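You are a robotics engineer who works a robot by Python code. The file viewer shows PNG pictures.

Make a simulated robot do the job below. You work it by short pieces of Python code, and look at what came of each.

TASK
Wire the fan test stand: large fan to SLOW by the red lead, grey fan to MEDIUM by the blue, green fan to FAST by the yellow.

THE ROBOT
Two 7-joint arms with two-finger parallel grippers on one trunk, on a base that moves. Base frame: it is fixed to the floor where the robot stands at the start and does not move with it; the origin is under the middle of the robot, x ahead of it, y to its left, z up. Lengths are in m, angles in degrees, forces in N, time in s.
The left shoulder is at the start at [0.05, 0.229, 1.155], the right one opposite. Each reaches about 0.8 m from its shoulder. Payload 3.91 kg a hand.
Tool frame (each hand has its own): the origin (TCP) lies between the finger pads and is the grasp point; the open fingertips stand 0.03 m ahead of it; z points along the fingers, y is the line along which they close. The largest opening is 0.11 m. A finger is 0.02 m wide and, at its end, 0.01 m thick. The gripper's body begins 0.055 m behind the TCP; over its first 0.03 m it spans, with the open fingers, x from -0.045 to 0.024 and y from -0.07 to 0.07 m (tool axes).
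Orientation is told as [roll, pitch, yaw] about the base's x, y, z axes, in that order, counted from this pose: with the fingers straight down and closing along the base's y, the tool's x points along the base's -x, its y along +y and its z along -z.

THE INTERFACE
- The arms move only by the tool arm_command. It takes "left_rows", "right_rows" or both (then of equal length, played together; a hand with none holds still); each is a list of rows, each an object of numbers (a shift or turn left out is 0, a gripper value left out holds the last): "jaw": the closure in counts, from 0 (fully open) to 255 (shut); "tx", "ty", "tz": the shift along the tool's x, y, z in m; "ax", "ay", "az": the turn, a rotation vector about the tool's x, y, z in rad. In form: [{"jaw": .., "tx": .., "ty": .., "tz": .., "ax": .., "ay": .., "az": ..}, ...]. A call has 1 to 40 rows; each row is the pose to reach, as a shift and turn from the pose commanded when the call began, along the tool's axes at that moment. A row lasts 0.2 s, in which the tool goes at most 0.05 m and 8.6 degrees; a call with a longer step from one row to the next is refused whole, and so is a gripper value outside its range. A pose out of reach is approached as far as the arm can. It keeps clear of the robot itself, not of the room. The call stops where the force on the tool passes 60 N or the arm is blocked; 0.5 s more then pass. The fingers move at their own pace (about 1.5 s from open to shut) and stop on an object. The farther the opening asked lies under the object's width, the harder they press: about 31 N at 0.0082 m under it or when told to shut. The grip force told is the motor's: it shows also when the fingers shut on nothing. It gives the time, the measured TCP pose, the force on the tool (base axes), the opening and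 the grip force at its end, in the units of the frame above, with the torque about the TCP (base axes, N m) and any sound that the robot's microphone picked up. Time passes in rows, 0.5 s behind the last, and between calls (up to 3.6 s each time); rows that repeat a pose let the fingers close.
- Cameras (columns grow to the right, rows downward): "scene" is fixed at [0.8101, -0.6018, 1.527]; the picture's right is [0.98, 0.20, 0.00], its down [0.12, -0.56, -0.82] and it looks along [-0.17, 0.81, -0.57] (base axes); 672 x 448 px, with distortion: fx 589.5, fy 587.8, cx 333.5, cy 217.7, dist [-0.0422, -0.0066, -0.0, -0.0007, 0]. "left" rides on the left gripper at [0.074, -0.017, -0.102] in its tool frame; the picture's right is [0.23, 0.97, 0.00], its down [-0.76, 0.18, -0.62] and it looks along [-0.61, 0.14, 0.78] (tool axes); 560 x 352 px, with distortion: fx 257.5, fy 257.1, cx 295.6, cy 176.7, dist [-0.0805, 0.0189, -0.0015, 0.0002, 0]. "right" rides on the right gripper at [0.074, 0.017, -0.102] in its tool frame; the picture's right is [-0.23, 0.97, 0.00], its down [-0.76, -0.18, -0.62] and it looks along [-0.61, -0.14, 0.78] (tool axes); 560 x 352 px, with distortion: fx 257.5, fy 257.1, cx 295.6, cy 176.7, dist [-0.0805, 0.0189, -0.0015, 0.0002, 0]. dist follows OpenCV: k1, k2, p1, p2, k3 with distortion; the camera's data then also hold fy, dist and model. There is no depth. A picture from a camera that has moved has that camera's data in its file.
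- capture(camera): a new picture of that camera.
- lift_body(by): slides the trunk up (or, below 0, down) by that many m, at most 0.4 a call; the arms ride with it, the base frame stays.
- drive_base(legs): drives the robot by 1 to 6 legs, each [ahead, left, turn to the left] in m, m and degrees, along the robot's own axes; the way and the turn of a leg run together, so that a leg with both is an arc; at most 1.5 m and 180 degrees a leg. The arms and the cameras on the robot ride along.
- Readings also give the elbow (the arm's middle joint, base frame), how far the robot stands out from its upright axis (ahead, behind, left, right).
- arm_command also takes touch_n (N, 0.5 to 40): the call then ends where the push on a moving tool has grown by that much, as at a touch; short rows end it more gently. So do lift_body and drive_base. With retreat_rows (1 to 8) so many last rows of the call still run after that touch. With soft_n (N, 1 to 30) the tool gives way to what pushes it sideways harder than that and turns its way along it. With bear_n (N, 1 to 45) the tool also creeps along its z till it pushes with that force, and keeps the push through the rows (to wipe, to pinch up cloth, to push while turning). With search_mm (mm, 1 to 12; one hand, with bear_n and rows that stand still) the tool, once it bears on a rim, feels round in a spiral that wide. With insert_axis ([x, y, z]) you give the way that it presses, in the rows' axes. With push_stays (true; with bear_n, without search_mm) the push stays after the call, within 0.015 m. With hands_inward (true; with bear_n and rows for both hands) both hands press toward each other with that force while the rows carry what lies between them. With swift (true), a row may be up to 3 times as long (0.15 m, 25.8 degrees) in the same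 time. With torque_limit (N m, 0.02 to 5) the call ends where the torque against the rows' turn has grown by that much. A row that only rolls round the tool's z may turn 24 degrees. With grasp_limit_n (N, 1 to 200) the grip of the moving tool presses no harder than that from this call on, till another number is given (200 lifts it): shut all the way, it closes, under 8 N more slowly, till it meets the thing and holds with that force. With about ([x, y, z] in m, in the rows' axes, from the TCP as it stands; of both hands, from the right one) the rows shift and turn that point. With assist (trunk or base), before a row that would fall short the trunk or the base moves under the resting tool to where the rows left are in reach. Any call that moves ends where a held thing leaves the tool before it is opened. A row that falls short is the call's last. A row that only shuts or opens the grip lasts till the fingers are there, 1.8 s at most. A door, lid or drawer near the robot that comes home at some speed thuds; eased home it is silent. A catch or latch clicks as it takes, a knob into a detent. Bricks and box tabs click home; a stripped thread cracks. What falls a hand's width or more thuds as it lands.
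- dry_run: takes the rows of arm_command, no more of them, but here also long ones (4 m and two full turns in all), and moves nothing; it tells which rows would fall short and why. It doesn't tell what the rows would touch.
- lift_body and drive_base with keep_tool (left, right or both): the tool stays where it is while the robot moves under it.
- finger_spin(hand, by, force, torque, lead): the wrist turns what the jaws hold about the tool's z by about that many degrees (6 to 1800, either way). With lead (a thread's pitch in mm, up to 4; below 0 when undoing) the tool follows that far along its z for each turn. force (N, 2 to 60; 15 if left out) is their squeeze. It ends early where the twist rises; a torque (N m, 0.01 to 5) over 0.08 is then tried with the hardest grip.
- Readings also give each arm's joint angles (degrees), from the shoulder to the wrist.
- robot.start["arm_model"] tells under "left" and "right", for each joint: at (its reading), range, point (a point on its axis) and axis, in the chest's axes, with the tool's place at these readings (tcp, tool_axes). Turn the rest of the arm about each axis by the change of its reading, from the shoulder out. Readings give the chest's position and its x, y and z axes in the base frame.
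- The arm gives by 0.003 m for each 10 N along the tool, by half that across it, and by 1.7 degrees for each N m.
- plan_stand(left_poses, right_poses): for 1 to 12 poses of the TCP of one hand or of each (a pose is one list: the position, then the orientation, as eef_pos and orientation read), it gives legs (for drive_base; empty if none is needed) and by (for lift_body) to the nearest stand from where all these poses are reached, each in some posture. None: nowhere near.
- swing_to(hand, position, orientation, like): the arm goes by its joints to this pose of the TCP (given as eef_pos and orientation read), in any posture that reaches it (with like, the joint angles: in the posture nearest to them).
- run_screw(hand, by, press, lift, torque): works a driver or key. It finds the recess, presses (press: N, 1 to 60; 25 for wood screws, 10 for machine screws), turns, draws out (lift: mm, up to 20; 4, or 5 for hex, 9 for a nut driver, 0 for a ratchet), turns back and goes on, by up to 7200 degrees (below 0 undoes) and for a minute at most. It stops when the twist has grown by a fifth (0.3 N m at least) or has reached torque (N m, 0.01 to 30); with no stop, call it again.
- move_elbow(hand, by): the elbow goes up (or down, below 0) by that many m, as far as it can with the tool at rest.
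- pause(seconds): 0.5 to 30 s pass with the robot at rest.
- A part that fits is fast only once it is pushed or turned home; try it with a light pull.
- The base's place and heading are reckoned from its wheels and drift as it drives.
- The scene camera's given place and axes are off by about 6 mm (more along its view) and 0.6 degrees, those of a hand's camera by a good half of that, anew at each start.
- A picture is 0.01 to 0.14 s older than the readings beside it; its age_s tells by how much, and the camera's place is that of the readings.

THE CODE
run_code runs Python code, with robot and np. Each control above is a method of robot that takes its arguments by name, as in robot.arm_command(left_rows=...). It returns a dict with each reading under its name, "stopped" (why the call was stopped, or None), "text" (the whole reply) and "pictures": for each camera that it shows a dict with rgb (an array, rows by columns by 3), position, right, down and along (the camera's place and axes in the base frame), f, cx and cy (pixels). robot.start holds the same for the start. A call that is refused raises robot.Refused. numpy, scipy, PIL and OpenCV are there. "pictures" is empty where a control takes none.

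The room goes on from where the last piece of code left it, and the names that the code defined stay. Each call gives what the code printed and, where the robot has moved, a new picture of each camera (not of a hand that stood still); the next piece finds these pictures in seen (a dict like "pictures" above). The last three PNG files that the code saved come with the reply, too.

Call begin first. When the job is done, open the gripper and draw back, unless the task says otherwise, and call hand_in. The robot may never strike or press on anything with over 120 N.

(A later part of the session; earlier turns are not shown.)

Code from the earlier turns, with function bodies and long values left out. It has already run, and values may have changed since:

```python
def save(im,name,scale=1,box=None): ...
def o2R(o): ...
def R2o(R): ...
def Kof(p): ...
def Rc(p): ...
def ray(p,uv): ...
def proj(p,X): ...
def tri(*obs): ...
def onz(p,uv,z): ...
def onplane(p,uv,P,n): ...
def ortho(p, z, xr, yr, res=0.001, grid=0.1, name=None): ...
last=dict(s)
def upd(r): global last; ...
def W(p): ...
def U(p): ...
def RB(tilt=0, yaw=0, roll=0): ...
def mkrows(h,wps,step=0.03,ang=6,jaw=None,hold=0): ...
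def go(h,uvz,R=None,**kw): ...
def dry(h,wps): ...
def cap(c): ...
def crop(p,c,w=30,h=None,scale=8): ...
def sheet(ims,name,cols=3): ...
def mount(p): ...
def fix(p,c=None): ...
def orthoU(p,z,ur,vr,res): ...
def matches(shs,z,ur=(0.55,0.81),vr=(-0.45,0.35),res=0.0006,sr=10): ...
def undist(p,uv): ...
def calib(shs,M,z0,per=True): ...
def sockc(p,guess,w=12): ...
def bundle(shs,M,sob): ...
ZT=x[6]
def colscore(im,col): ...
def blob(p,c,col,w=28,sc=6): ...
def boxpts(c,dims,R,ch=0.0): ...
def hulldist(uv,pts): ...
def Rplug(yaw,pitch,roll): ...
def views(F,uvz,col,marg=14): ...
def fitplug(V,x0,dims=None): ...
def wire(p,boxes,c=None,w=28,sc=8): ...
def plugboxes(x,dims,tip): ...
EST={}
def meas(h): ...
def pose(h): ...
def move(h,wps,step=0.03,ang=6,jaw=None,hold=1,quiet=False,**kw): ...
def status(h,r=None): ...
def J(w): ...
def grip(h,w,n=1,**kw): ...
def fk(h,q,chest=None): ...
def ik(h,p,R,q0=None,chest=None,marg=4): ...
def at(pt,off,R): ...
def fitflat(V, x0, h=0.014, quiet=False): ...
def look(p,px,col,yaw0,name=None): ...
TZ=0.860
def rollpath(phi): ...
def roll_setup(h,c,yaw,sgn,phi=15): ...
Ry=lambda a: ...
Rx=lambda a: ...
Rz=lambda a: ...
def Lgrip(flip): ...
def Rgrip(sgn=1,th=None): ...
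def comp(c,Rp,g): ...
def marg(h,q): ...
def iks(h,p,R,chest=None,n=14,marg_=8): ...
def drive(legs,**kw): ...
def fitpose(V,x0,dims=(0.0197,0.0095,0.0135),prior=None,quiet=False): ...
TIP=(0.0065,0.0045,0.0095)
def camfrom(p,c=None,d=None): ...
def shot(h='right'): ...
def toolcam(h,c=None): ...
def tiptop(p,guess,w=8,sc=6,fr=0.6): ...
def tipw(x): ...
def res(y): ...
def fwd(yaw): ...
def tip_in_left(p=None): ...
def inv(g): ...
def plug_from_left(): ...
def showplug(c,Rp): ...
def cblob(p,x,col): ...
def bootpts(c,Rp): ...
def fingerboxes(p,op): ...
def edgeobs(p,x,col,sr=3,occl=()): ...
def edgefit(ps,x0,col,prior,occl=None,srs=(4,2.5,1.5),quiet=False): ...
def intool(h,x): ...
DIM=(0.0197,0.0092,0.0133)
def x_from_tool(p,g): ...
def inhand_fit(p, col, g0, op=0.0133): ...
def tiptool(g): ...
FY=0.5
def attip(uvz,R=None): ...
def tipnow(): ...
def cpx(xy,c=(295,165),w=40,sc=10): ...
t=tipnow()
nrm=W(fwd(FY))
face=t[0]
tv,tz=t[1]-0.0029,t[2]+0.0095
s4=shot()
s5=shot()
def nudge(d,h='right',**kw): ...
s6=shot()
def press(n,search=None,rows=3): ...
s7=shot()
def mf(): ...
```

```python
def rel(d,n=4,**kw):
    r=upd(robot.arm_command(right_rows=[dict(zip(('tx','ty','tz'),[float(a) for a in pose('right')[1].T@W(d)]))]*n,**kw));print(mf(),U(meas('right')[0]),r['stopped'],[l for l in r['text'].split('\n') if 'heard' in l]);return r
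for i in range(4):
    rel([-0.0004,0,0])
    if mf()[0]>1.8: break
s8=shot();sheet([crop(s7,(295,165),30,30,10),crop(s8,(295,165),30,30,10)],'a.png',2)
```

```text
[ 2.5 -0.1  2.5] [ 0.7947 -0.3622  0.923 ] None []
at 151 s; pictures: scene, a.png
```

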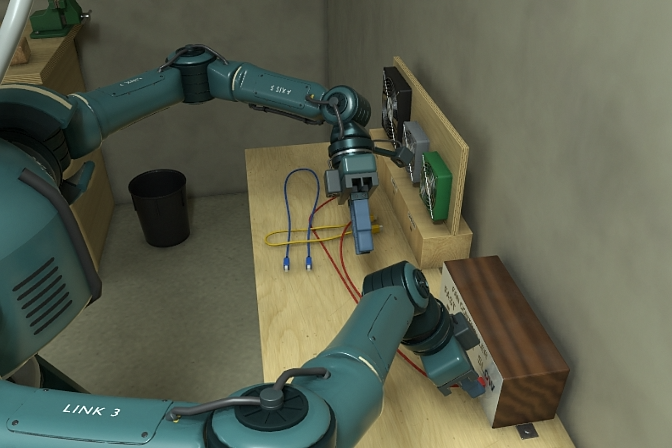

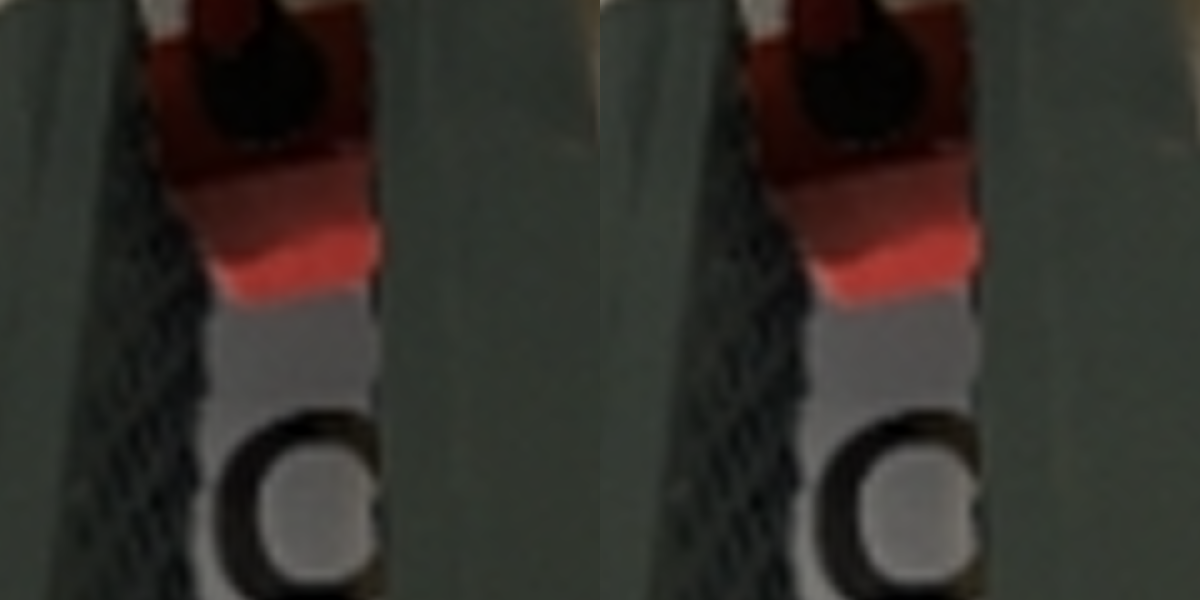

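```python
rel([0.003,0,0.0005]);rel([-0.0015,0,0])
grip('right',0.03);EST.pop('right')
P,R=pose('right')
move('right',[(P+W([-0.003,0,0.002]),R),(P+W([-0.02,0,0.04]),R)],step=0.008)
move('right',[(P+W([-0.06,0,0.05]),RB(25,0))],jaw=0,hold=3)
p=shot();save(p,'a.png',2);save(crop(cap('scene'),(478,385),40,40,8),'b.png')
```

```text
[-3.3  0.4  1.5] [ 0.7948 -0.3623  0.9232] None []
[ 0.4 -0.2  2.3] [ 0.7947 -0.3622  0.9231] None []
r t 153.1 uvz [ 0.7945 -0.3623  0.9228] o [ -0.2 -32.8   0.6] F [0.2 1.2 0.8] T [ 0.01  0.03 -0.02] open 0.0298 ff 0.1 q [91.5, 18.4, -107.5, 81.6, -119.3, 61.2, -104.7]
r t 155.0 uvz [ 0.7748 -0.3624  0.9636] o [ -0.2 -32.8   0.6] F [-0.4  0.7 -0.3] T [ 0.01 -0.    0.02] open 0.0298 ff 0.0 q [95.9, 21.0, -105.7, 88.6, -117.0, 65.8, -103.3]
r t 156.3 uvz [ 0.7365 -0.365   0.9729] o [  0.  -24.7   0.3] F [ 0.3  0.3 -0.4] T [0.02 0.   0.01] open 0.1096 ff 0.0 q [97.6, 22.8, -103.4, 93.1, -107.7, 71.6, -104.8]
at 156 s; pictures: scene, right, a.png, b.png
```

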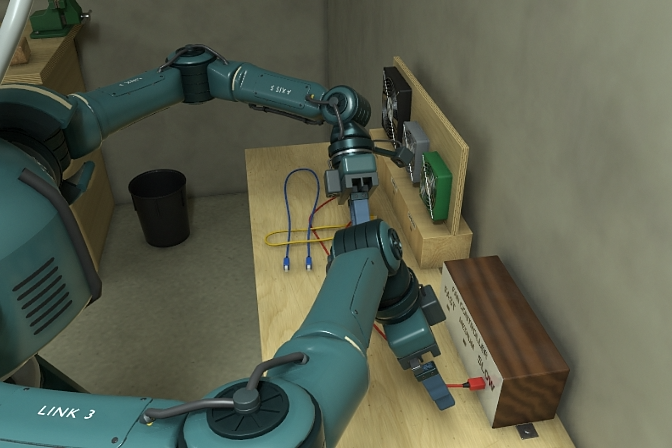

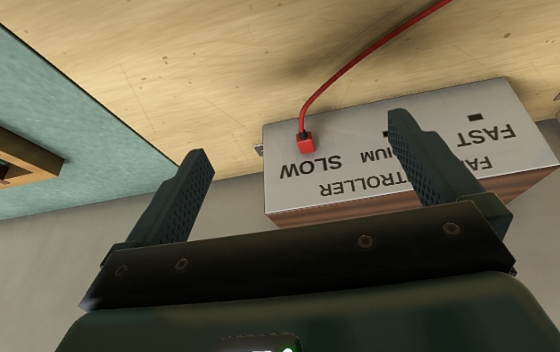

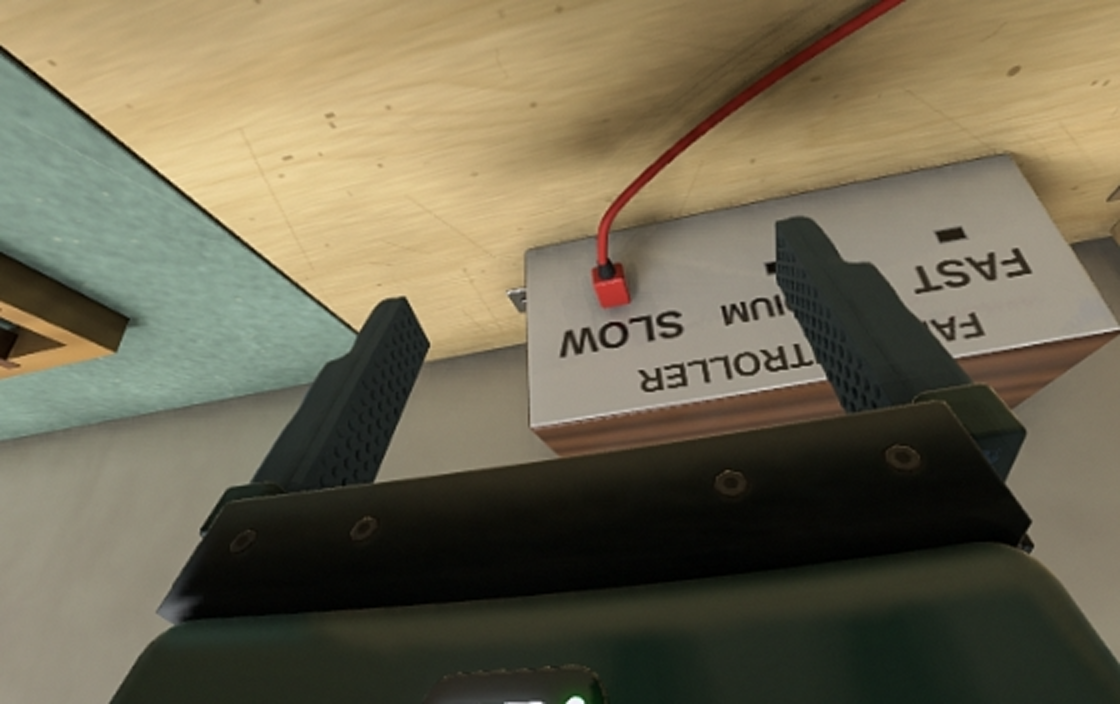

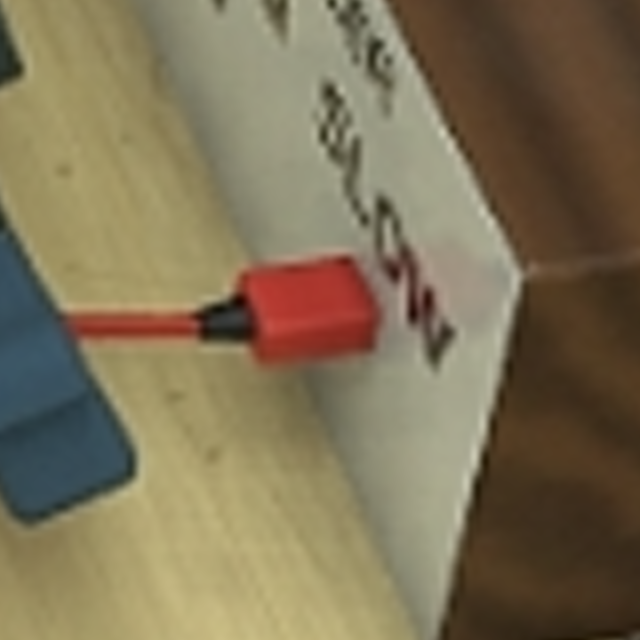

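```python
go('right',[0.66,-0.50,1.04],RB(25,0),quiet=True)
go('right',[0.62,-0.64,1.05],RB(25,0))
wps=[(W([0.67,-0.15,1.02]),RB(0,150)),(W([0.69,-0.19,0.96]),RB(0,90))]
dry('left',wps);move('left',wps,jaw=J(0.05))
p=shot('left');save(p,'a.png',2)
```

```text
r t 159.6 uvz [ 0.6202 -0.6412  1.0491] o [  0.  -24.8   0.2] F [0.6 0.4 0.2] T [-0.01  0.   -0.03] open 0.1096 ff 0.0 q [110.1, 80.0, -100.1, 123.6, -99.0, 78.2, -135.3]
every row is in reach
l t 164.0 uvz [ 0.6908 -0.1904  0.9608] o [ 0.1 -0.2 90.3] F [-0.5 -0.5 -0.3] T [-0.01  0.   -0.01] open 0.0496 ff 0.1 q [96.9, 27.5, -102.0, 88.0, -83.7, 81.7, -30.8]
at 164 s; pictures: scene, right, left, a.png
```

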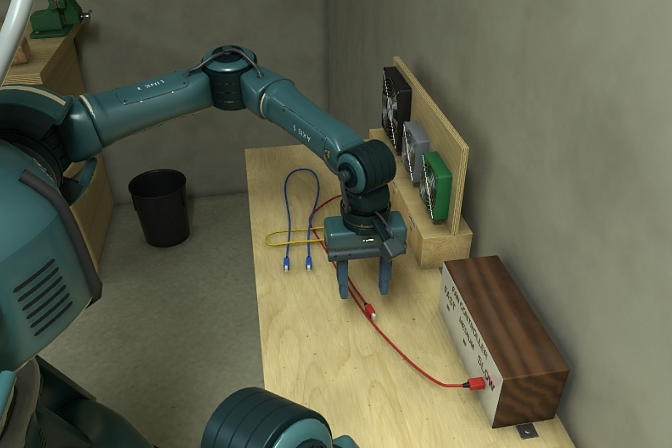

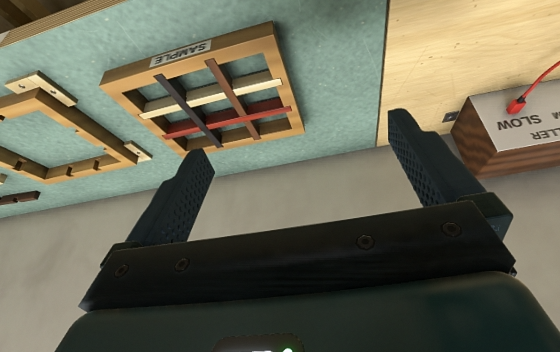

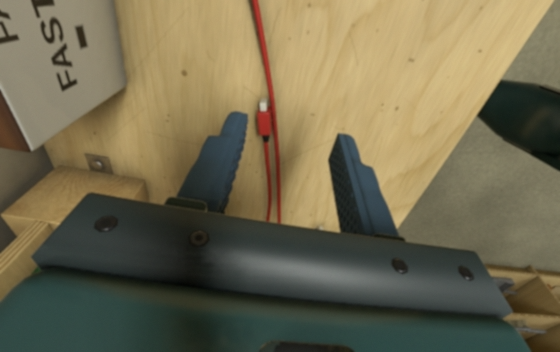

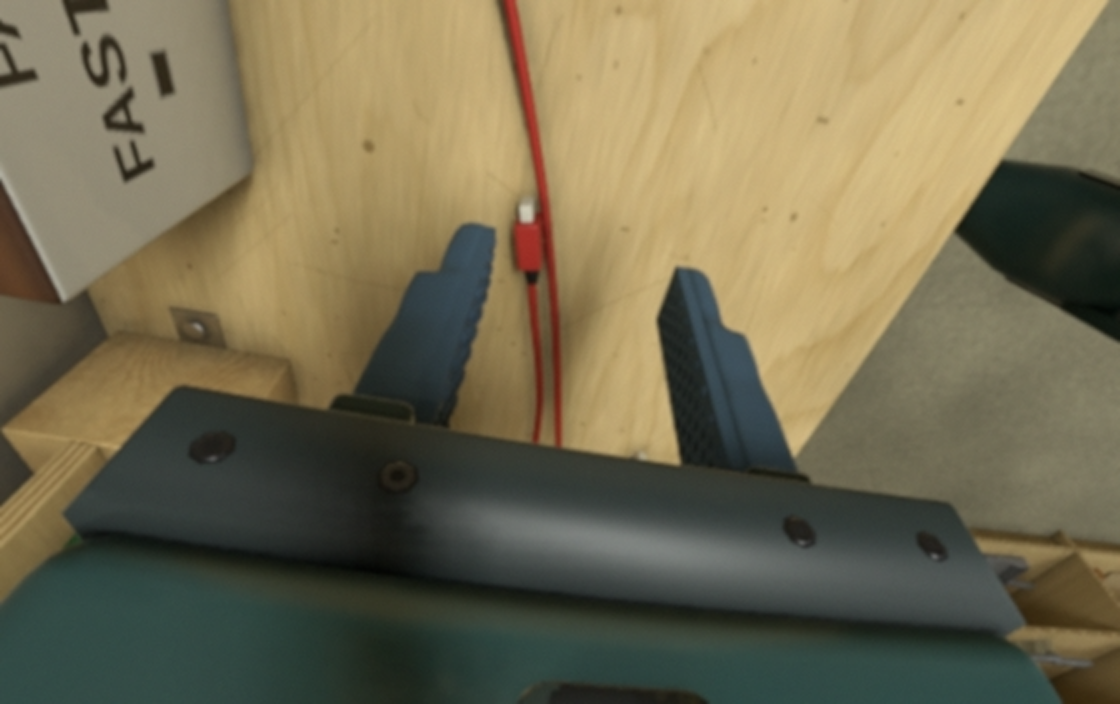

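```python
t_=U(onz(p,tiptop(p,(263.5,105)),0.8722));b_=U(onz(p,(266,137.5),0.868));print(t_,b_)
d=t_-b_;yw=np.degrees(np.arctan2(d[1],d[0]));print(yw)
c0=t_-fwd(yw)*0.0131
go('left',[c0[0],c0[1],0.92],RB(0,yw+180),jaw=J(0.03))
p=shot('left');x2=edgefit([p],[c0[0],c0[1],0.8675,yw,0,0],'red',[0.003,0.003,0.0003,5,0.5,0.5])
save(wire(p,plugboxes(x2,DIM,TIP),w=50,sc=7),'a.png')
```

```text
[ 0.7106 -0.1785  0.8722] [ 0.7036 -0.1485  0.868 ]
-76.9547472973101
l t 165.1 uvz [ 0.7074 -0.1645  0.9194] o [ -0.2  -0.2 103. ] F [-0.8  0.5  0.1] T [ 0.01 -0.01  0.01] open 0.0297 ff 0.1 q [93.2, 28.6, -105.1, 83.9, -86.0, 76.9, -22.6]
edgefit pts [44] med 0.7 [  0.7062  -0.167    0.8676 -89.7053  -0.0071   0.2654]
at 165 s; pictures: scene, left, a.png
```

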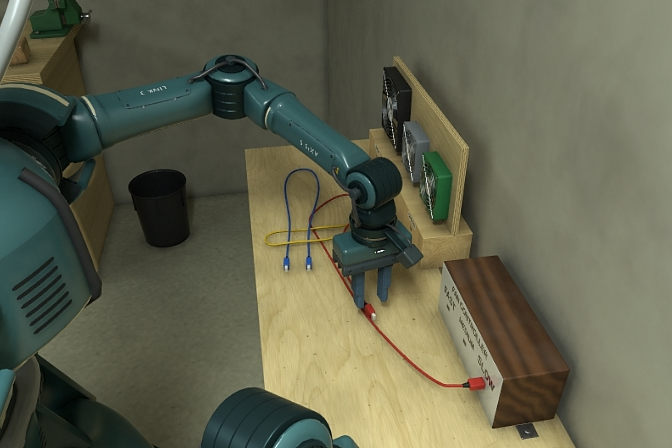

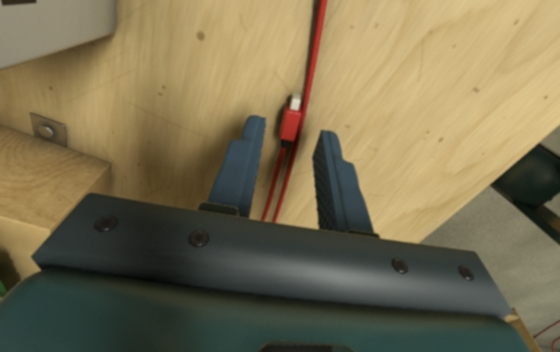

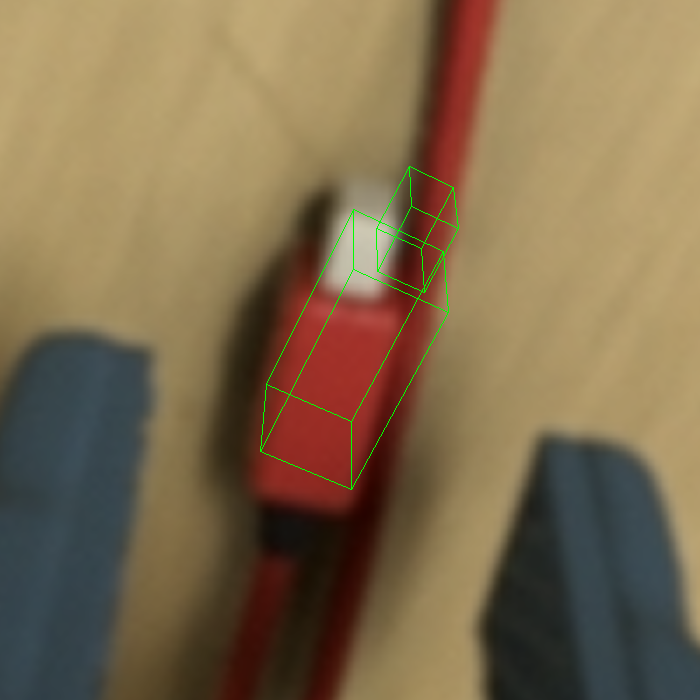

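```python
print(U(onz(p,tiptop(p,(295.5,102)),0.8722)))
go('left',[c0[0],c0[1],0.896],RB(0,yw+180),step=0.008,touch_n=3)
grip('left',0,n=2,grasp_limit_n=20)
go('left',[c0[0],c0[1]+0.01,0.95],RB(0,yw+180),step=0.012)
wps=[(W([0.70,-0.10,1.0]),RB(0,150))];dry('left',wps);move('left',wps,step=0.015)
```

```text
[ 0.7105 -0.1779  0.8722]
l t 166.6 uvz [ 0.7076 -0.1669  0.8967] o [ -0.2  -0.2 103.1] F [ 0.6 -0.9 -0.9] T [-0.02 -0.02  0.01] open 0.0297 ff 0.1 q [91.0, 28.1, -105.9, 83.0, -87.6, 74.8, -22.7]
l t 168.0 uvz [ 0.7077 -0.1664  0.8966] o [ -0.1   0.4 103. ] F [ 0.1  0.6 -0.5] T [-0.01 -0.06  0.  ] open 0.0092 ff 18.9 q [90.8, 28.4, -105.7, 83.0, -87.4, 74.6, -23.0]
l t 169.5 uvz [ 0.7073 -0.1551  0.9509] o [ -0.2   0.4 103. ] F [ 0.1 -0.3 -0.1] T [-0.02 -0.02  0.03] open 0.0092 ff 19.6 q [95.8, 31.0, -103.1, 85.5, -84.2, 80.1, -23.8]
every row is in reach
l t 171.6 uvz [ 0.6998 -0.0995  1.0013] o [  0.    0.1 150.3] F [-0.1 -0.4 -0.3] T [ 0.01  0.02 -0.04] open 0.0092 ff 19.0 q [102.7, 39.5, -103.9, 89.5, -80.2, 84.2, 18.3]
at 172 s; pictures: scene, left
```

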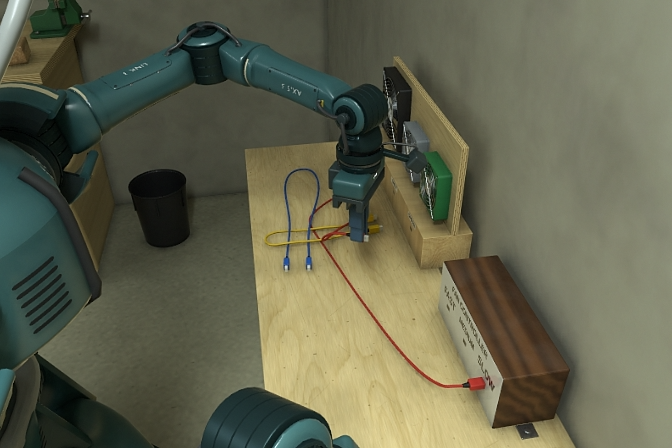

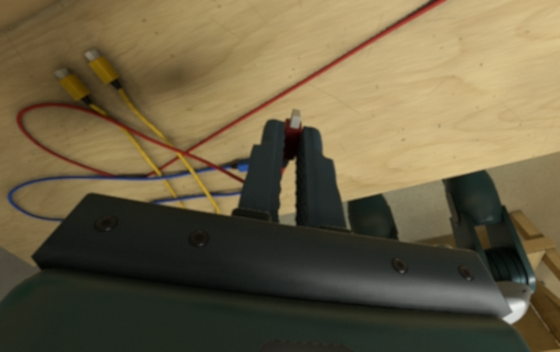

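```python
wps=[(W([0.69,-0.03,1.02]),RB(0,200))];dry('left',wps);move('left',wps,step=0.015)
drive([[0,0.15,0]]);sa=cap('scene')
drive([[0,0.15,0]]);sb=cap('scene');status('left');status('right')
sheet([crop(q,(340,230),110,110,3) for q in (sa,sb)],'a.png',2)
```

```text
every row is in reach
l t 173.9 uvz [ 0.689  -0.029   1.0201] o [  -0.1    0.  -159.8] F [-0.9  0.1  0.3] T [-0.    0.02  0.01] open 0.0092 ff 18.9 q [106.7, 48.9, -106.1, 91.3, -79.3, 86.5, 60.4]
stopped None base [ 0.1874 -0.1528  0.    ] 21.4 chest [ 0.1888 -0.1544  1.1673]
stopped None base [ 0.1854 -0.0054  0.    ] 21.3 chest [ 0.1894 -0.0028  1.1684]
l t 178.0 uvz [0.6886 0.2718 1.0208] o [  -0.1    0.  -159.7] F [-0.8 -0.9 -0.5] T [-0.   -0.04 -0.04] open 0.0092 ff 18.8 q [106.6, 48.9, -106.1, 91.3, -79.3, 86.5, 60.3]
r t 178.0 uvz [ 0.6211 -0.3377  1.0487] o [  0.  -24.9   0.5] F [-0.5  0.3  0.1] T [ 0.01  0.02 -0.02] open 0.1096 ff 0.0 q [109.8, 80.1, -100.3, 123.7, -99.5, 77.9, -135.1]
at 178 s; pictures: scene, right, left, a.png
```

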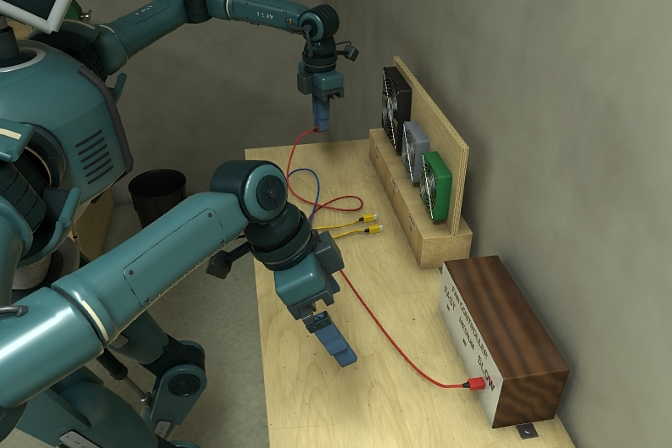

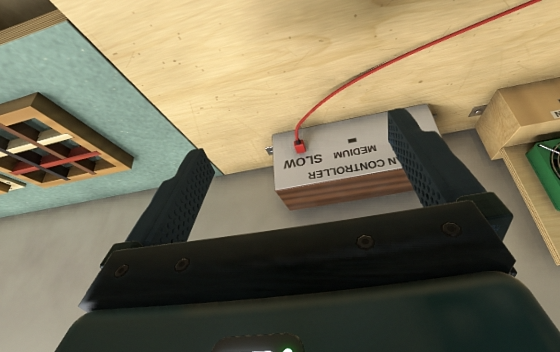

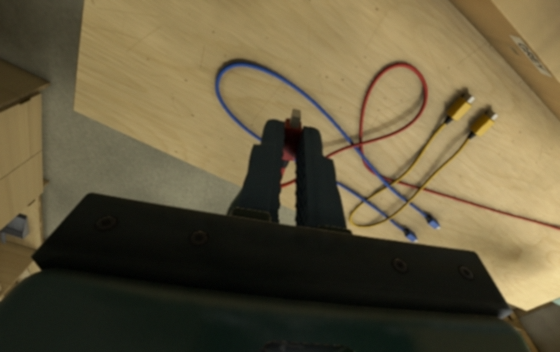

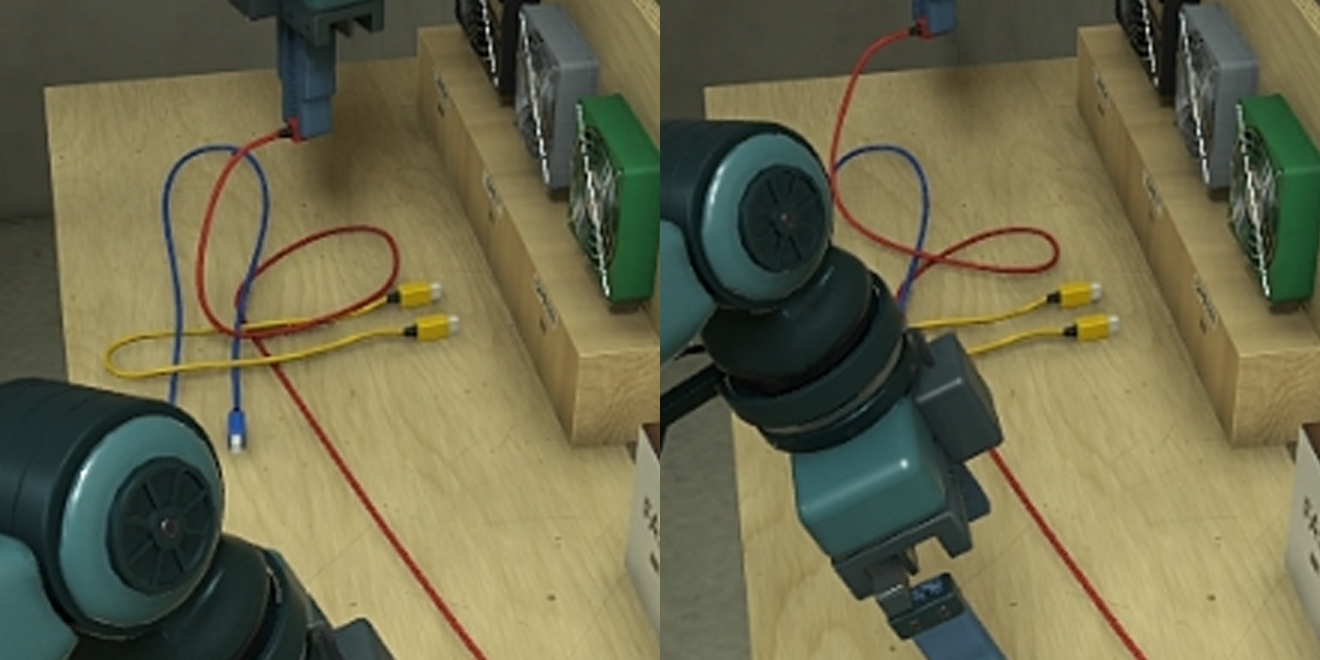

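```python
go('right',[0.55,-0.40,1.12],RB(25,0),quiet=True)
wps=[(W([0.72,0.22,1.05]),RB(0,265)),(W([0.72,0.34,1.05]),RB(0,270))];dry('left',wps);move('left',wps,step=0.015);sa=cap('scene')
wps=[(W([0.72,0.42,1.04]),RB(0,270))];dry('left',wps);move('left',wps,step=0.012);sb=cap('scene')
sheet([crop(q,(340,200),110,110,3) for q in (sa,sb)],'a.png',2)
```

```text
every row is in reach
l t 183.8 uvz [0.7202 0.3395 1.049 ] o [  0.    0.1 -90. ] F [ 0.1 -0.   0.6] T [-0.03 -0.02  0.01] open 0.0092 ff 19.7 q [109.9, 49.5, -108.3, 77.8, -77.0, 89.8, 115.7]
every row is in reach
l t 185.8 uvz [0.7199 0.4204 1.0384] o [  0.    0.1 -90. ] F [-0.3 -1.3  0.3] T [ 0.    0.   -0.01] open 0.0092 ff 19.0 q [109.8, 54.2, -110.8, 70.2, -77.7, 89.6, 103.3]
at 186 s; pictures: scene, right, left, a.png
```

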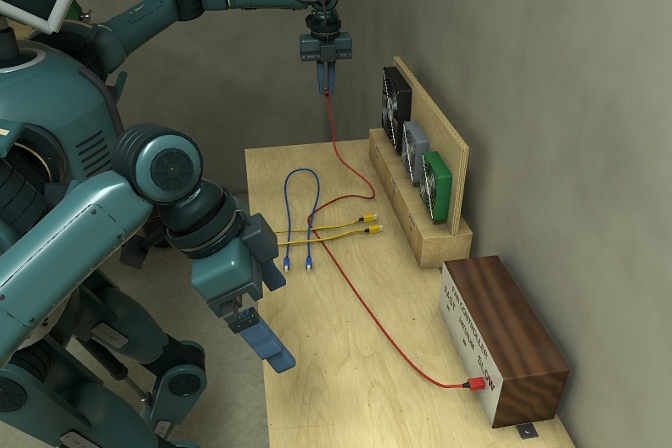

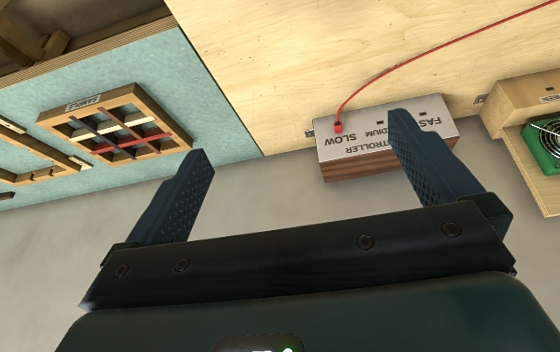

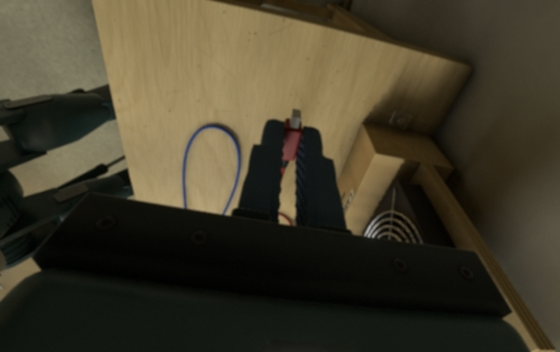

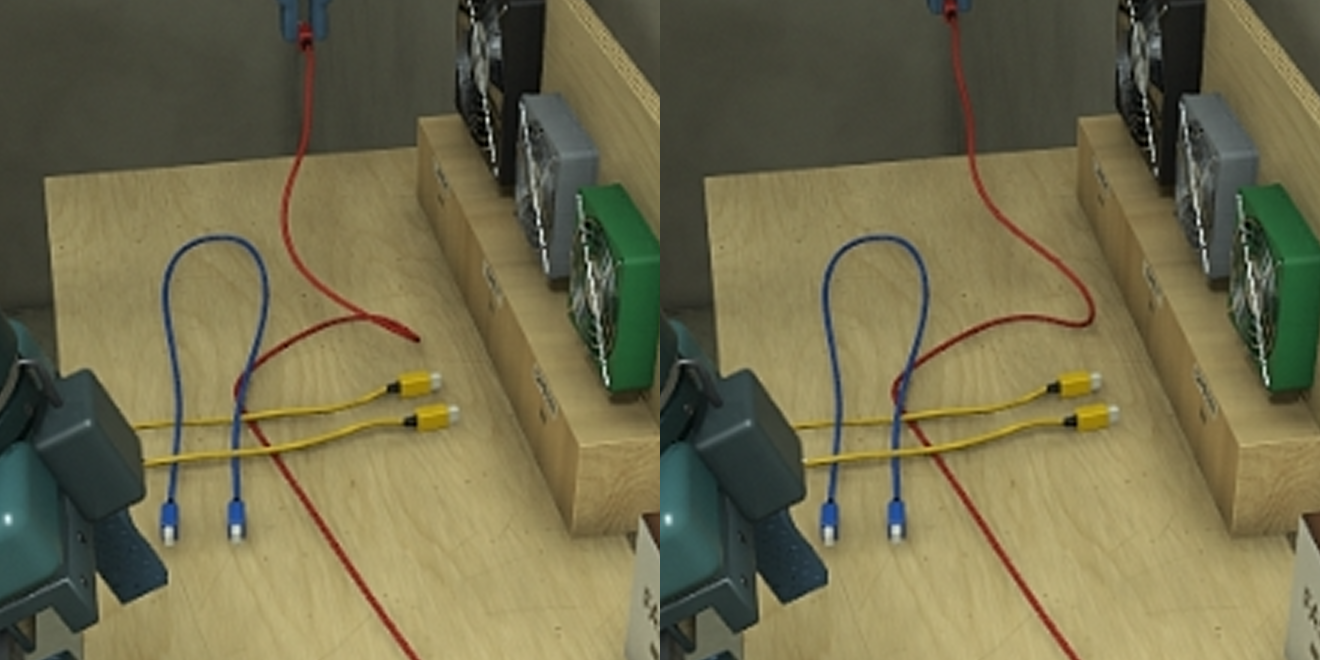

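```python
p=shot('left');print([U(onz(p,q,ZT)) for q in [(330,27),(468,67),(368,122),(105,60)]])
wps=[(W([0.72,0.42,0.97]),RB(0,260)),(W([0.715,0.36,0.92]),RB(0,240)),(W([0.715,0.36,0.902]),RB(0,240))];dry('left',wps);move('left',wps,step=0.012)
go('left',[0.715,0.36,0.893],RB(0,240),step=0.001,touch_n=2.5,hold=0)
grip('left',0.03)
go('left',[0.715,0.36,0.93],RB(0,240),step=0.012)
p=shot('left');save(p,'a.png',2)
```

```text
[array([0.7472, 0.4635, 0.8609]), array([0.9028, 0.4639, 0.8609]), array([0.8222, 0.3768, 0.8609]), array([0.5239, 0.3845, 0.8609])]
every row is in reach
l t 189.1 uvz [0.7137 0.3598 0.9015] o [   0.4   -0.3 -119.9] F [ 0.5 -0.5  0.8] T [-0.02 -0.02  0.  ] open 0.0092 ff 18.6 q [94.6, 51.3, -112.3, 77.5, -82.5, 72.2, 84.0]
l t 191.2 uvz [0.7149 0.3601 0.8971] o [   0.     0.2 -119.8] F [-0.3  0.   0.8] T [-0.01  0.03  0.  ] open 0.0092 ff 19.1 q [94.2, 51.1, -112.5, 77.5, -83.1, 71.8, 84.4]
STOPPED stopped in row 8 (left hand): the force on the tool changed by as much as was asked; the commanded pose now lies on the row's line, as far along as the tool got
  >> stopped in row 8 (left hand): the force on the tool changed by as much as was asked; the commanded pose now lies on the row's line, as far along as the tool got
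l t 192.0 uvz [0.7141 0.3602 0.8969] o [   0.     0.2 -119.8] F [-1.7 -0.3 -0.1] T [0.   0.01 0.02] open 0.0301 ff 0.1 q [94.1, 50.9, -112.5, 77.2, -83.1, 71.8, 84.3]
l t 193.2 uvz [0.7147 0.3603 0.9306] o [   0.    -0.2 -120.3] F [ 0.5  0.5 -0.9] T [ 0.02  0.02 -0.01] open 0.0301 ff 0.1 q [97.4, 52.0, -111.1, 78.5, -82.1, 76.1, 83.9]
at 193 s; pictures: scene, left, a.png
```

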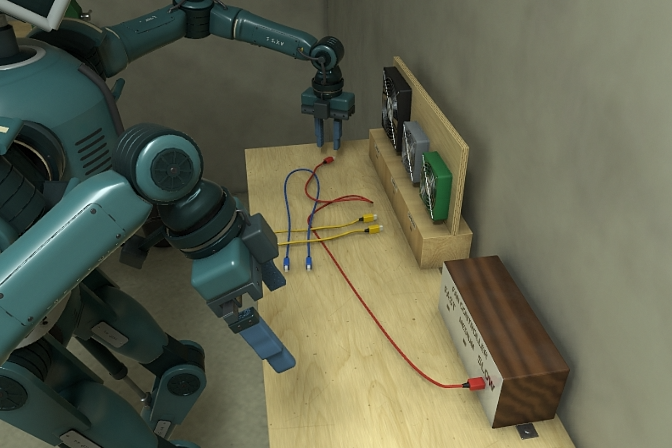

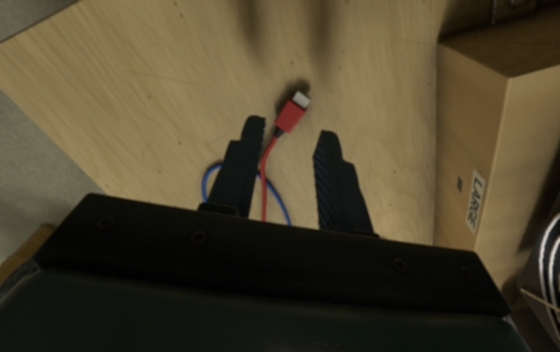

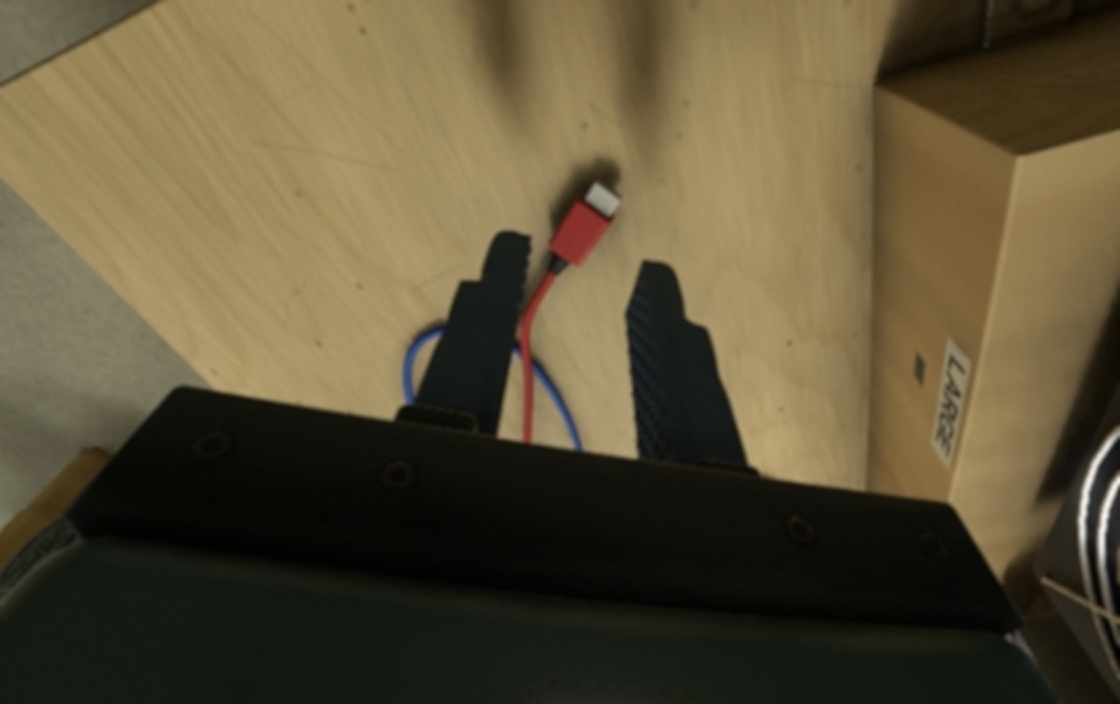

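```python
wps=[(W([0.66,0.34,1.03]),RB(0,200)),(W([0.60,0.33,1.10]),RB(0,150))];dry('left',wps);move('left',wps)
go('right',[0.58,-0.25,1.10],RB(25,0),quiet=True)
drive([[0.0,0.37,0]]);status('right')
wps=[(W([0.66,0.30,1.0]),RB(20,10)),(W([0.725,0.365,0.92]),RB(5,30))];dry('right',wps);move('right',wps,jaw=J(0.06));p1=shot()
wps=[(W([0.70,0.35,0.905]),RB(33,30))];dry('right',wps);move('right',wps);p2=shot()
save(p1,'a.png',2)
```

```text
every row is in reach
l t 196.9 uvz [0.6001 0.329  1.1   ] o [ -0.1  -0.1 149.9] F [ 1.   0.3 -0.9] T [-0.02  0.02  0.02] open 0.0301 ff 0.0 q [116.1, 66.5, -99.5, 107.1, -76.0, 100.8, 10.4]
stopped None base [0.1877 0.3694 0.    ] 21.6 chest [0.1875 0.3669 1.1713]
r t 202.6 uvz [0.5784 0.1202 1.1006] o [  0.1 -25.    0.1] F [-0.3  0.1  0.1] T [ 0.    0.04 -0.02] open 0.1096 ff 0.0 q [112.8, 69.5, -91.7, 133.5, -93.2, 88.0, -115.4]
every row is in reach
r t 205.6 uvz [0.7263 0.3654 0.9179] o [ 0.  -4.7 30.3] F [ 0.2 -0.5 -0.5] T [-0.01 -0.04  0.01] open 0.06 ff 0.1 q [87.7, 9.9, -98.6, 69.5, -91.3, 76.7, -149.3]
every row is in reach
r t 207.1 uvz [0.6998 0.3505 0.9061] o [  0.1 -33.   29.8] F [-0.4  0.   0.9] T [-0.02 -0.02 -0.03] open 0.06 ff 0.0 q [84.9, 26.9, -103.3, 101.6, -126.7, 55.5, -120.5]
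at 207 s; pictures: scene, right, left, a.png
```

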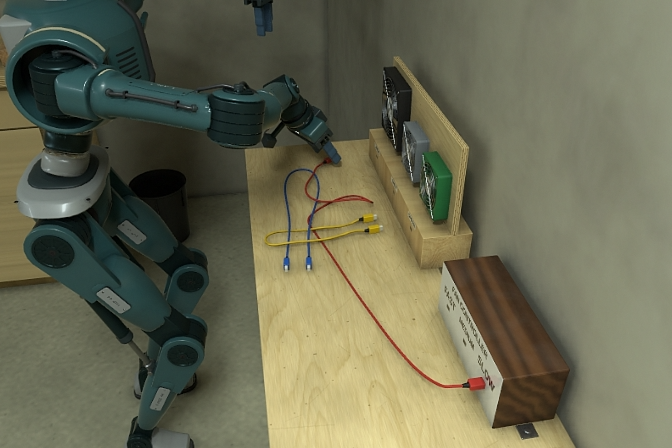

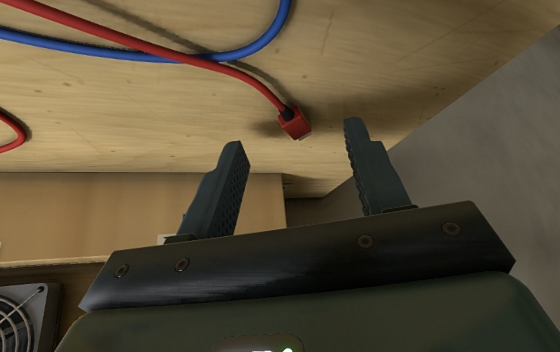

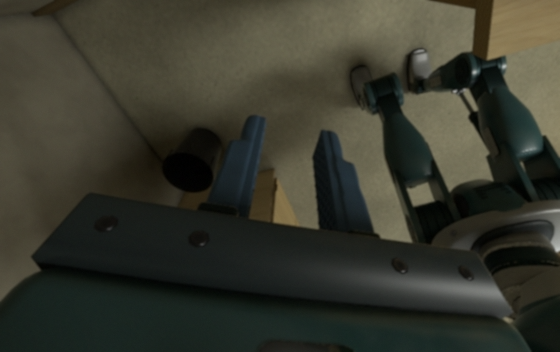

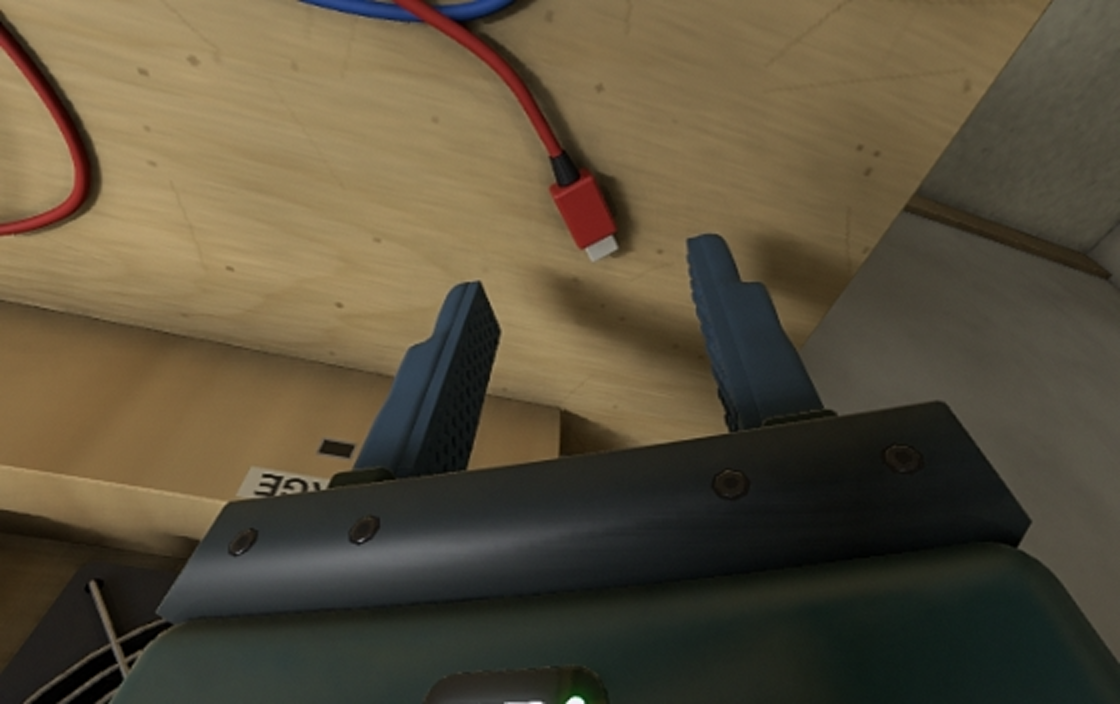

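```python
g=U(onz(p1,(291.5,105),0.868));print(g)
xa=edgefit([p1],[g[0],g[1],0.8657,45,0,-90],'red',[0.003,0.003,0.0005,10,5,5],srs=(5,4,2.5,1.5))
xb=edgefit([p2],xa,'red',[0.001,0.003,0.002,5,5,5],srs=(5,4,2.5,1.5))
xc=edgefit([p1,p2],xa,'red',[0.003,0.003,0.002,10,10,10],srs=(5,4,2.5,1.5))
sheet([wire(p1,plugboxes(xc,DIM,TIP),w=36),wire(p2,plugboxes(xc,DIM,TIP),w=36)],'a.png',2)
c=sockc(p1,(168,224),w=16).mean(0);print('LARGE',U(onz(p1,c,0.9028)),U(onplane(p1,c,W([0.8146,0.29,0.9]),nrm)))
print('base edge',[U(onz(p1,q,ZT)) for q in [(5,151),(100,168),(185,185),(279,204)]])
```

```text
[0.7154 0.3611 0.868 ]
edgefit pts [71] med 0.26 [  0.7166   0.3615   0.8658  42.4432  -2.5944 -94.4314]
edgefit pts [71] med 0.24 [  0.7161   0.3609   0.8662  44.8165  -5.0765 -98.2153]
edgefit pts [70, 70] med 0.29 [  0.7162   0.3613   0.8664  43.4123  -2.9659 -97.3841]
LARGE [0.8162 0.2952 0.9028] [0.8146 0.2957 0.9039]
base edge [array([0.8209, 0.1514, 0.8609]), array([0.8175, 0.2256, 0.8609]), array([0.8167, 0.2956, 0.8609]), array([0.817 , 0.3794, 0.8609])]
at 207 s; pictures: a.png
```

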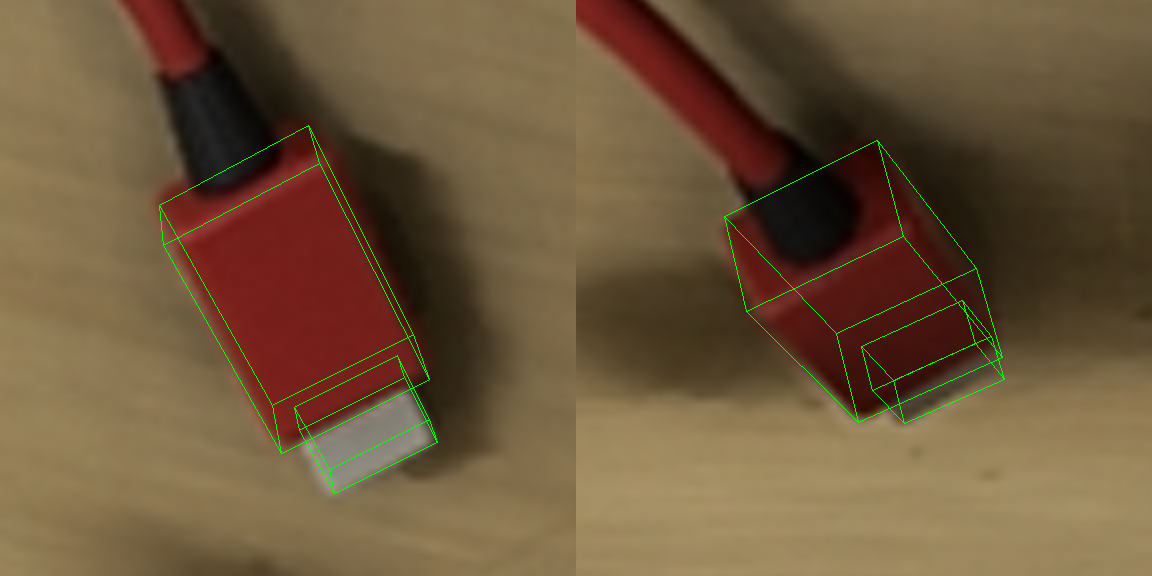

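```python
TIP=(0.0063,0.0047,0.0102)
def flatgrasp(x,th=28,back=0.0012):
    R=RB(th,x[3]);f=fwd(x[3])
    fc=np.array([x[0],x[1],TZ+0.0007+0.02*np.sin(np.radians(th))])+f*(DIM[0]/2-back)
    return at(fc,[-0.01,0,0.03],R),R
pg,Rg=flatgrasp(xc)
wps=[(pg+[0,0,0.02],Rg),(pg+[0,0,0.005],Rg)];dry('right',wps);move('right',wps,jaw=J(0.03),step=0.01,hold=3)
r=move('right',[(pg-[0,0,0.004],Rg)],step=0.001,touch_n=3,hold=0);print('planned',U(pg))
p=shot();P,R=pose('right');zt=(P+R@[0.01,0,0.03])[2]
xx=edgefit([p],[xc[0],xc[1],zt+0.0052,xc[3],0,-90],'red',[0.003,0.003,0.0004,5,1.5,3],occl=[fingerboxes(p,0.03)],srs=(4,2.5,1.5))
print('zt',zt,'correction',U(flatgrasp(xx)[0]-P)*1e3)
save(wire(p,plugboxes(xx,DIM,TIP),w=45),'a.png')
```

```text
every row is in reach
r t 208.8 uvz [0.7059 0.3518 0.8966] o [ -0.2 -28.2  43.5] F [ 0.5  0.5 -0.2] T [-0.   -0.01 -0.01] open 0.03 ff 0.2 q [86.9, 25.9, -105.5, 95.2, -111.3, 49.5, -144.2]
r t 211.2 uvz [0.7056 0.3515 0.892 ] o [ -0.2 -28.2  43.5] F [-0.8  0.7  0.6] T [-0.01 -0.01 -0.04] open 0.0302 ff 0.0 q [86.4, 25.7, -105.7, 94.8, -111.8, 49.1, -144.0]
STOPPED stopped in row 9 (right hand): the force on the tool changed by as much as was asked; the commanded pose now lies on the row's line, as far along as the tool got
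  >> stopped in row 9 (right hand): the force on the tool changed by as much as was asked; the commanded pose now lies on the row's line, as far along as the tool got
planned [0.7058 0.3515 0.8919]
edgefit pts [71] med 0.47 [  0.7164   0.3625   0.8663  45.7189  -1.5948 -91.0169]
zt 0.8608355498654263 correction [ 0.8387  0.7804 -0.1169]
at 211 s; pictures: scene, right, a.png
```

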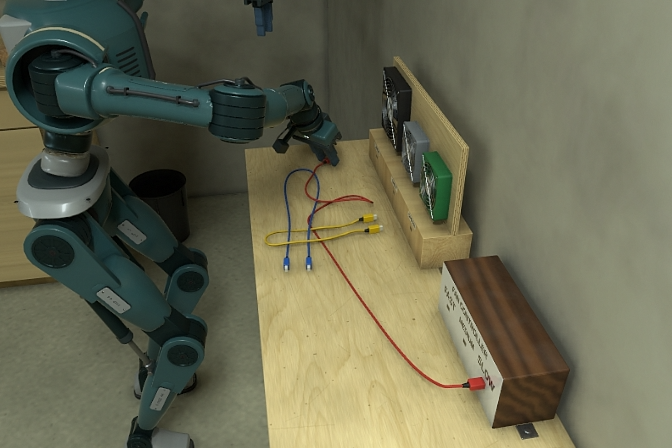

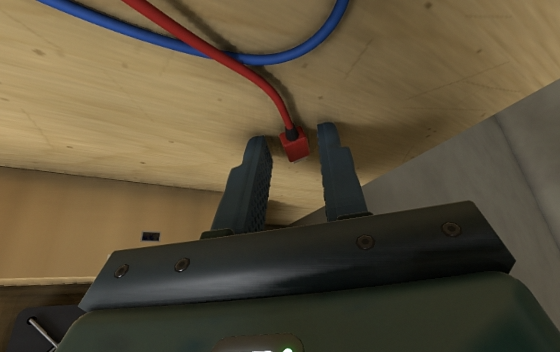

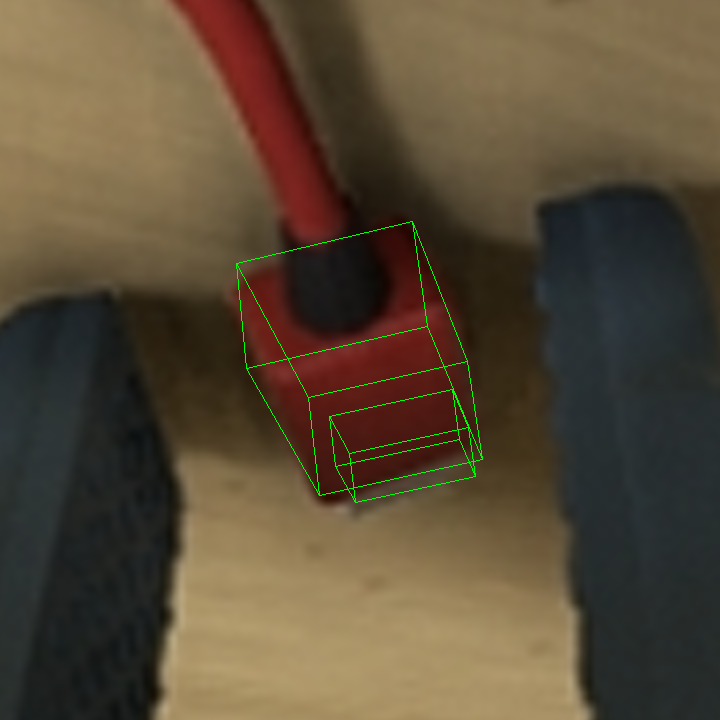

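```python
nudge([0.0008,0.0007,0.0004])
grip('right',0,n=2,grasp_limit_n=200)
pa=shot()
nudge([0,0,0.03],step=0.008);pH=shot()
def gnom(th,x=-0.0026,z=0.025): return (np.array([x,0,z]),inv(Rgrip(th=th))[1])
g0=(intool('right',xx)[0]*[1,0,1],gnom(28)[1]);print(g0[0])
gP=inhand_fit(pH,'red',g0,op=0.0133)
sheet([crop(pa,(295,150),30,30,12),wire(pH,plugboxes(x_from_tool(pH,gP),DIM,TIP),c=(295,150),w=30,sc=12)],'a.png',2)
```

```text
r t 211.6 uvz [0.7065 0.3529 0.8913] o [ -0.2 -28.2  43.5] F [-0.1 -0.1  0.5] T [-0.03  0.01  0.05] open 0.0302 ff 0.0 q [86.3, 25.5, -105.7, 94.5, -111.7, 49.1, -144.2]
r t 212.6 uvz [0.7065 0.3529 0.8913] o [ -0.1 -28.   43.5] F [-1.   0.5  0.7] T [ 0.01  0.01 -0.02] open 0.013 ff 30.8 q [86.3, 25.5, -105.7, 94.5, -111.7, 49.1, -144.3]
r t 214.0 uvz [0.7059 0.3527 0.9208] o [ -0.1 -28.   43.5] F [-0.3  0.3  0.3] T [-0.   -0.01  0.  ] open 0.013 ff 30.8 q [89.3, 26.3, -104.0, 96.3, -108.6, 51.8, -145.0]
[0.0135 0.     0.0554]
inhand n 1 med 0.33 mm/deg [-0.5424 -1.02    0.0166 -0.1261]
at 214 s; pictures: scene, right, a.png
```

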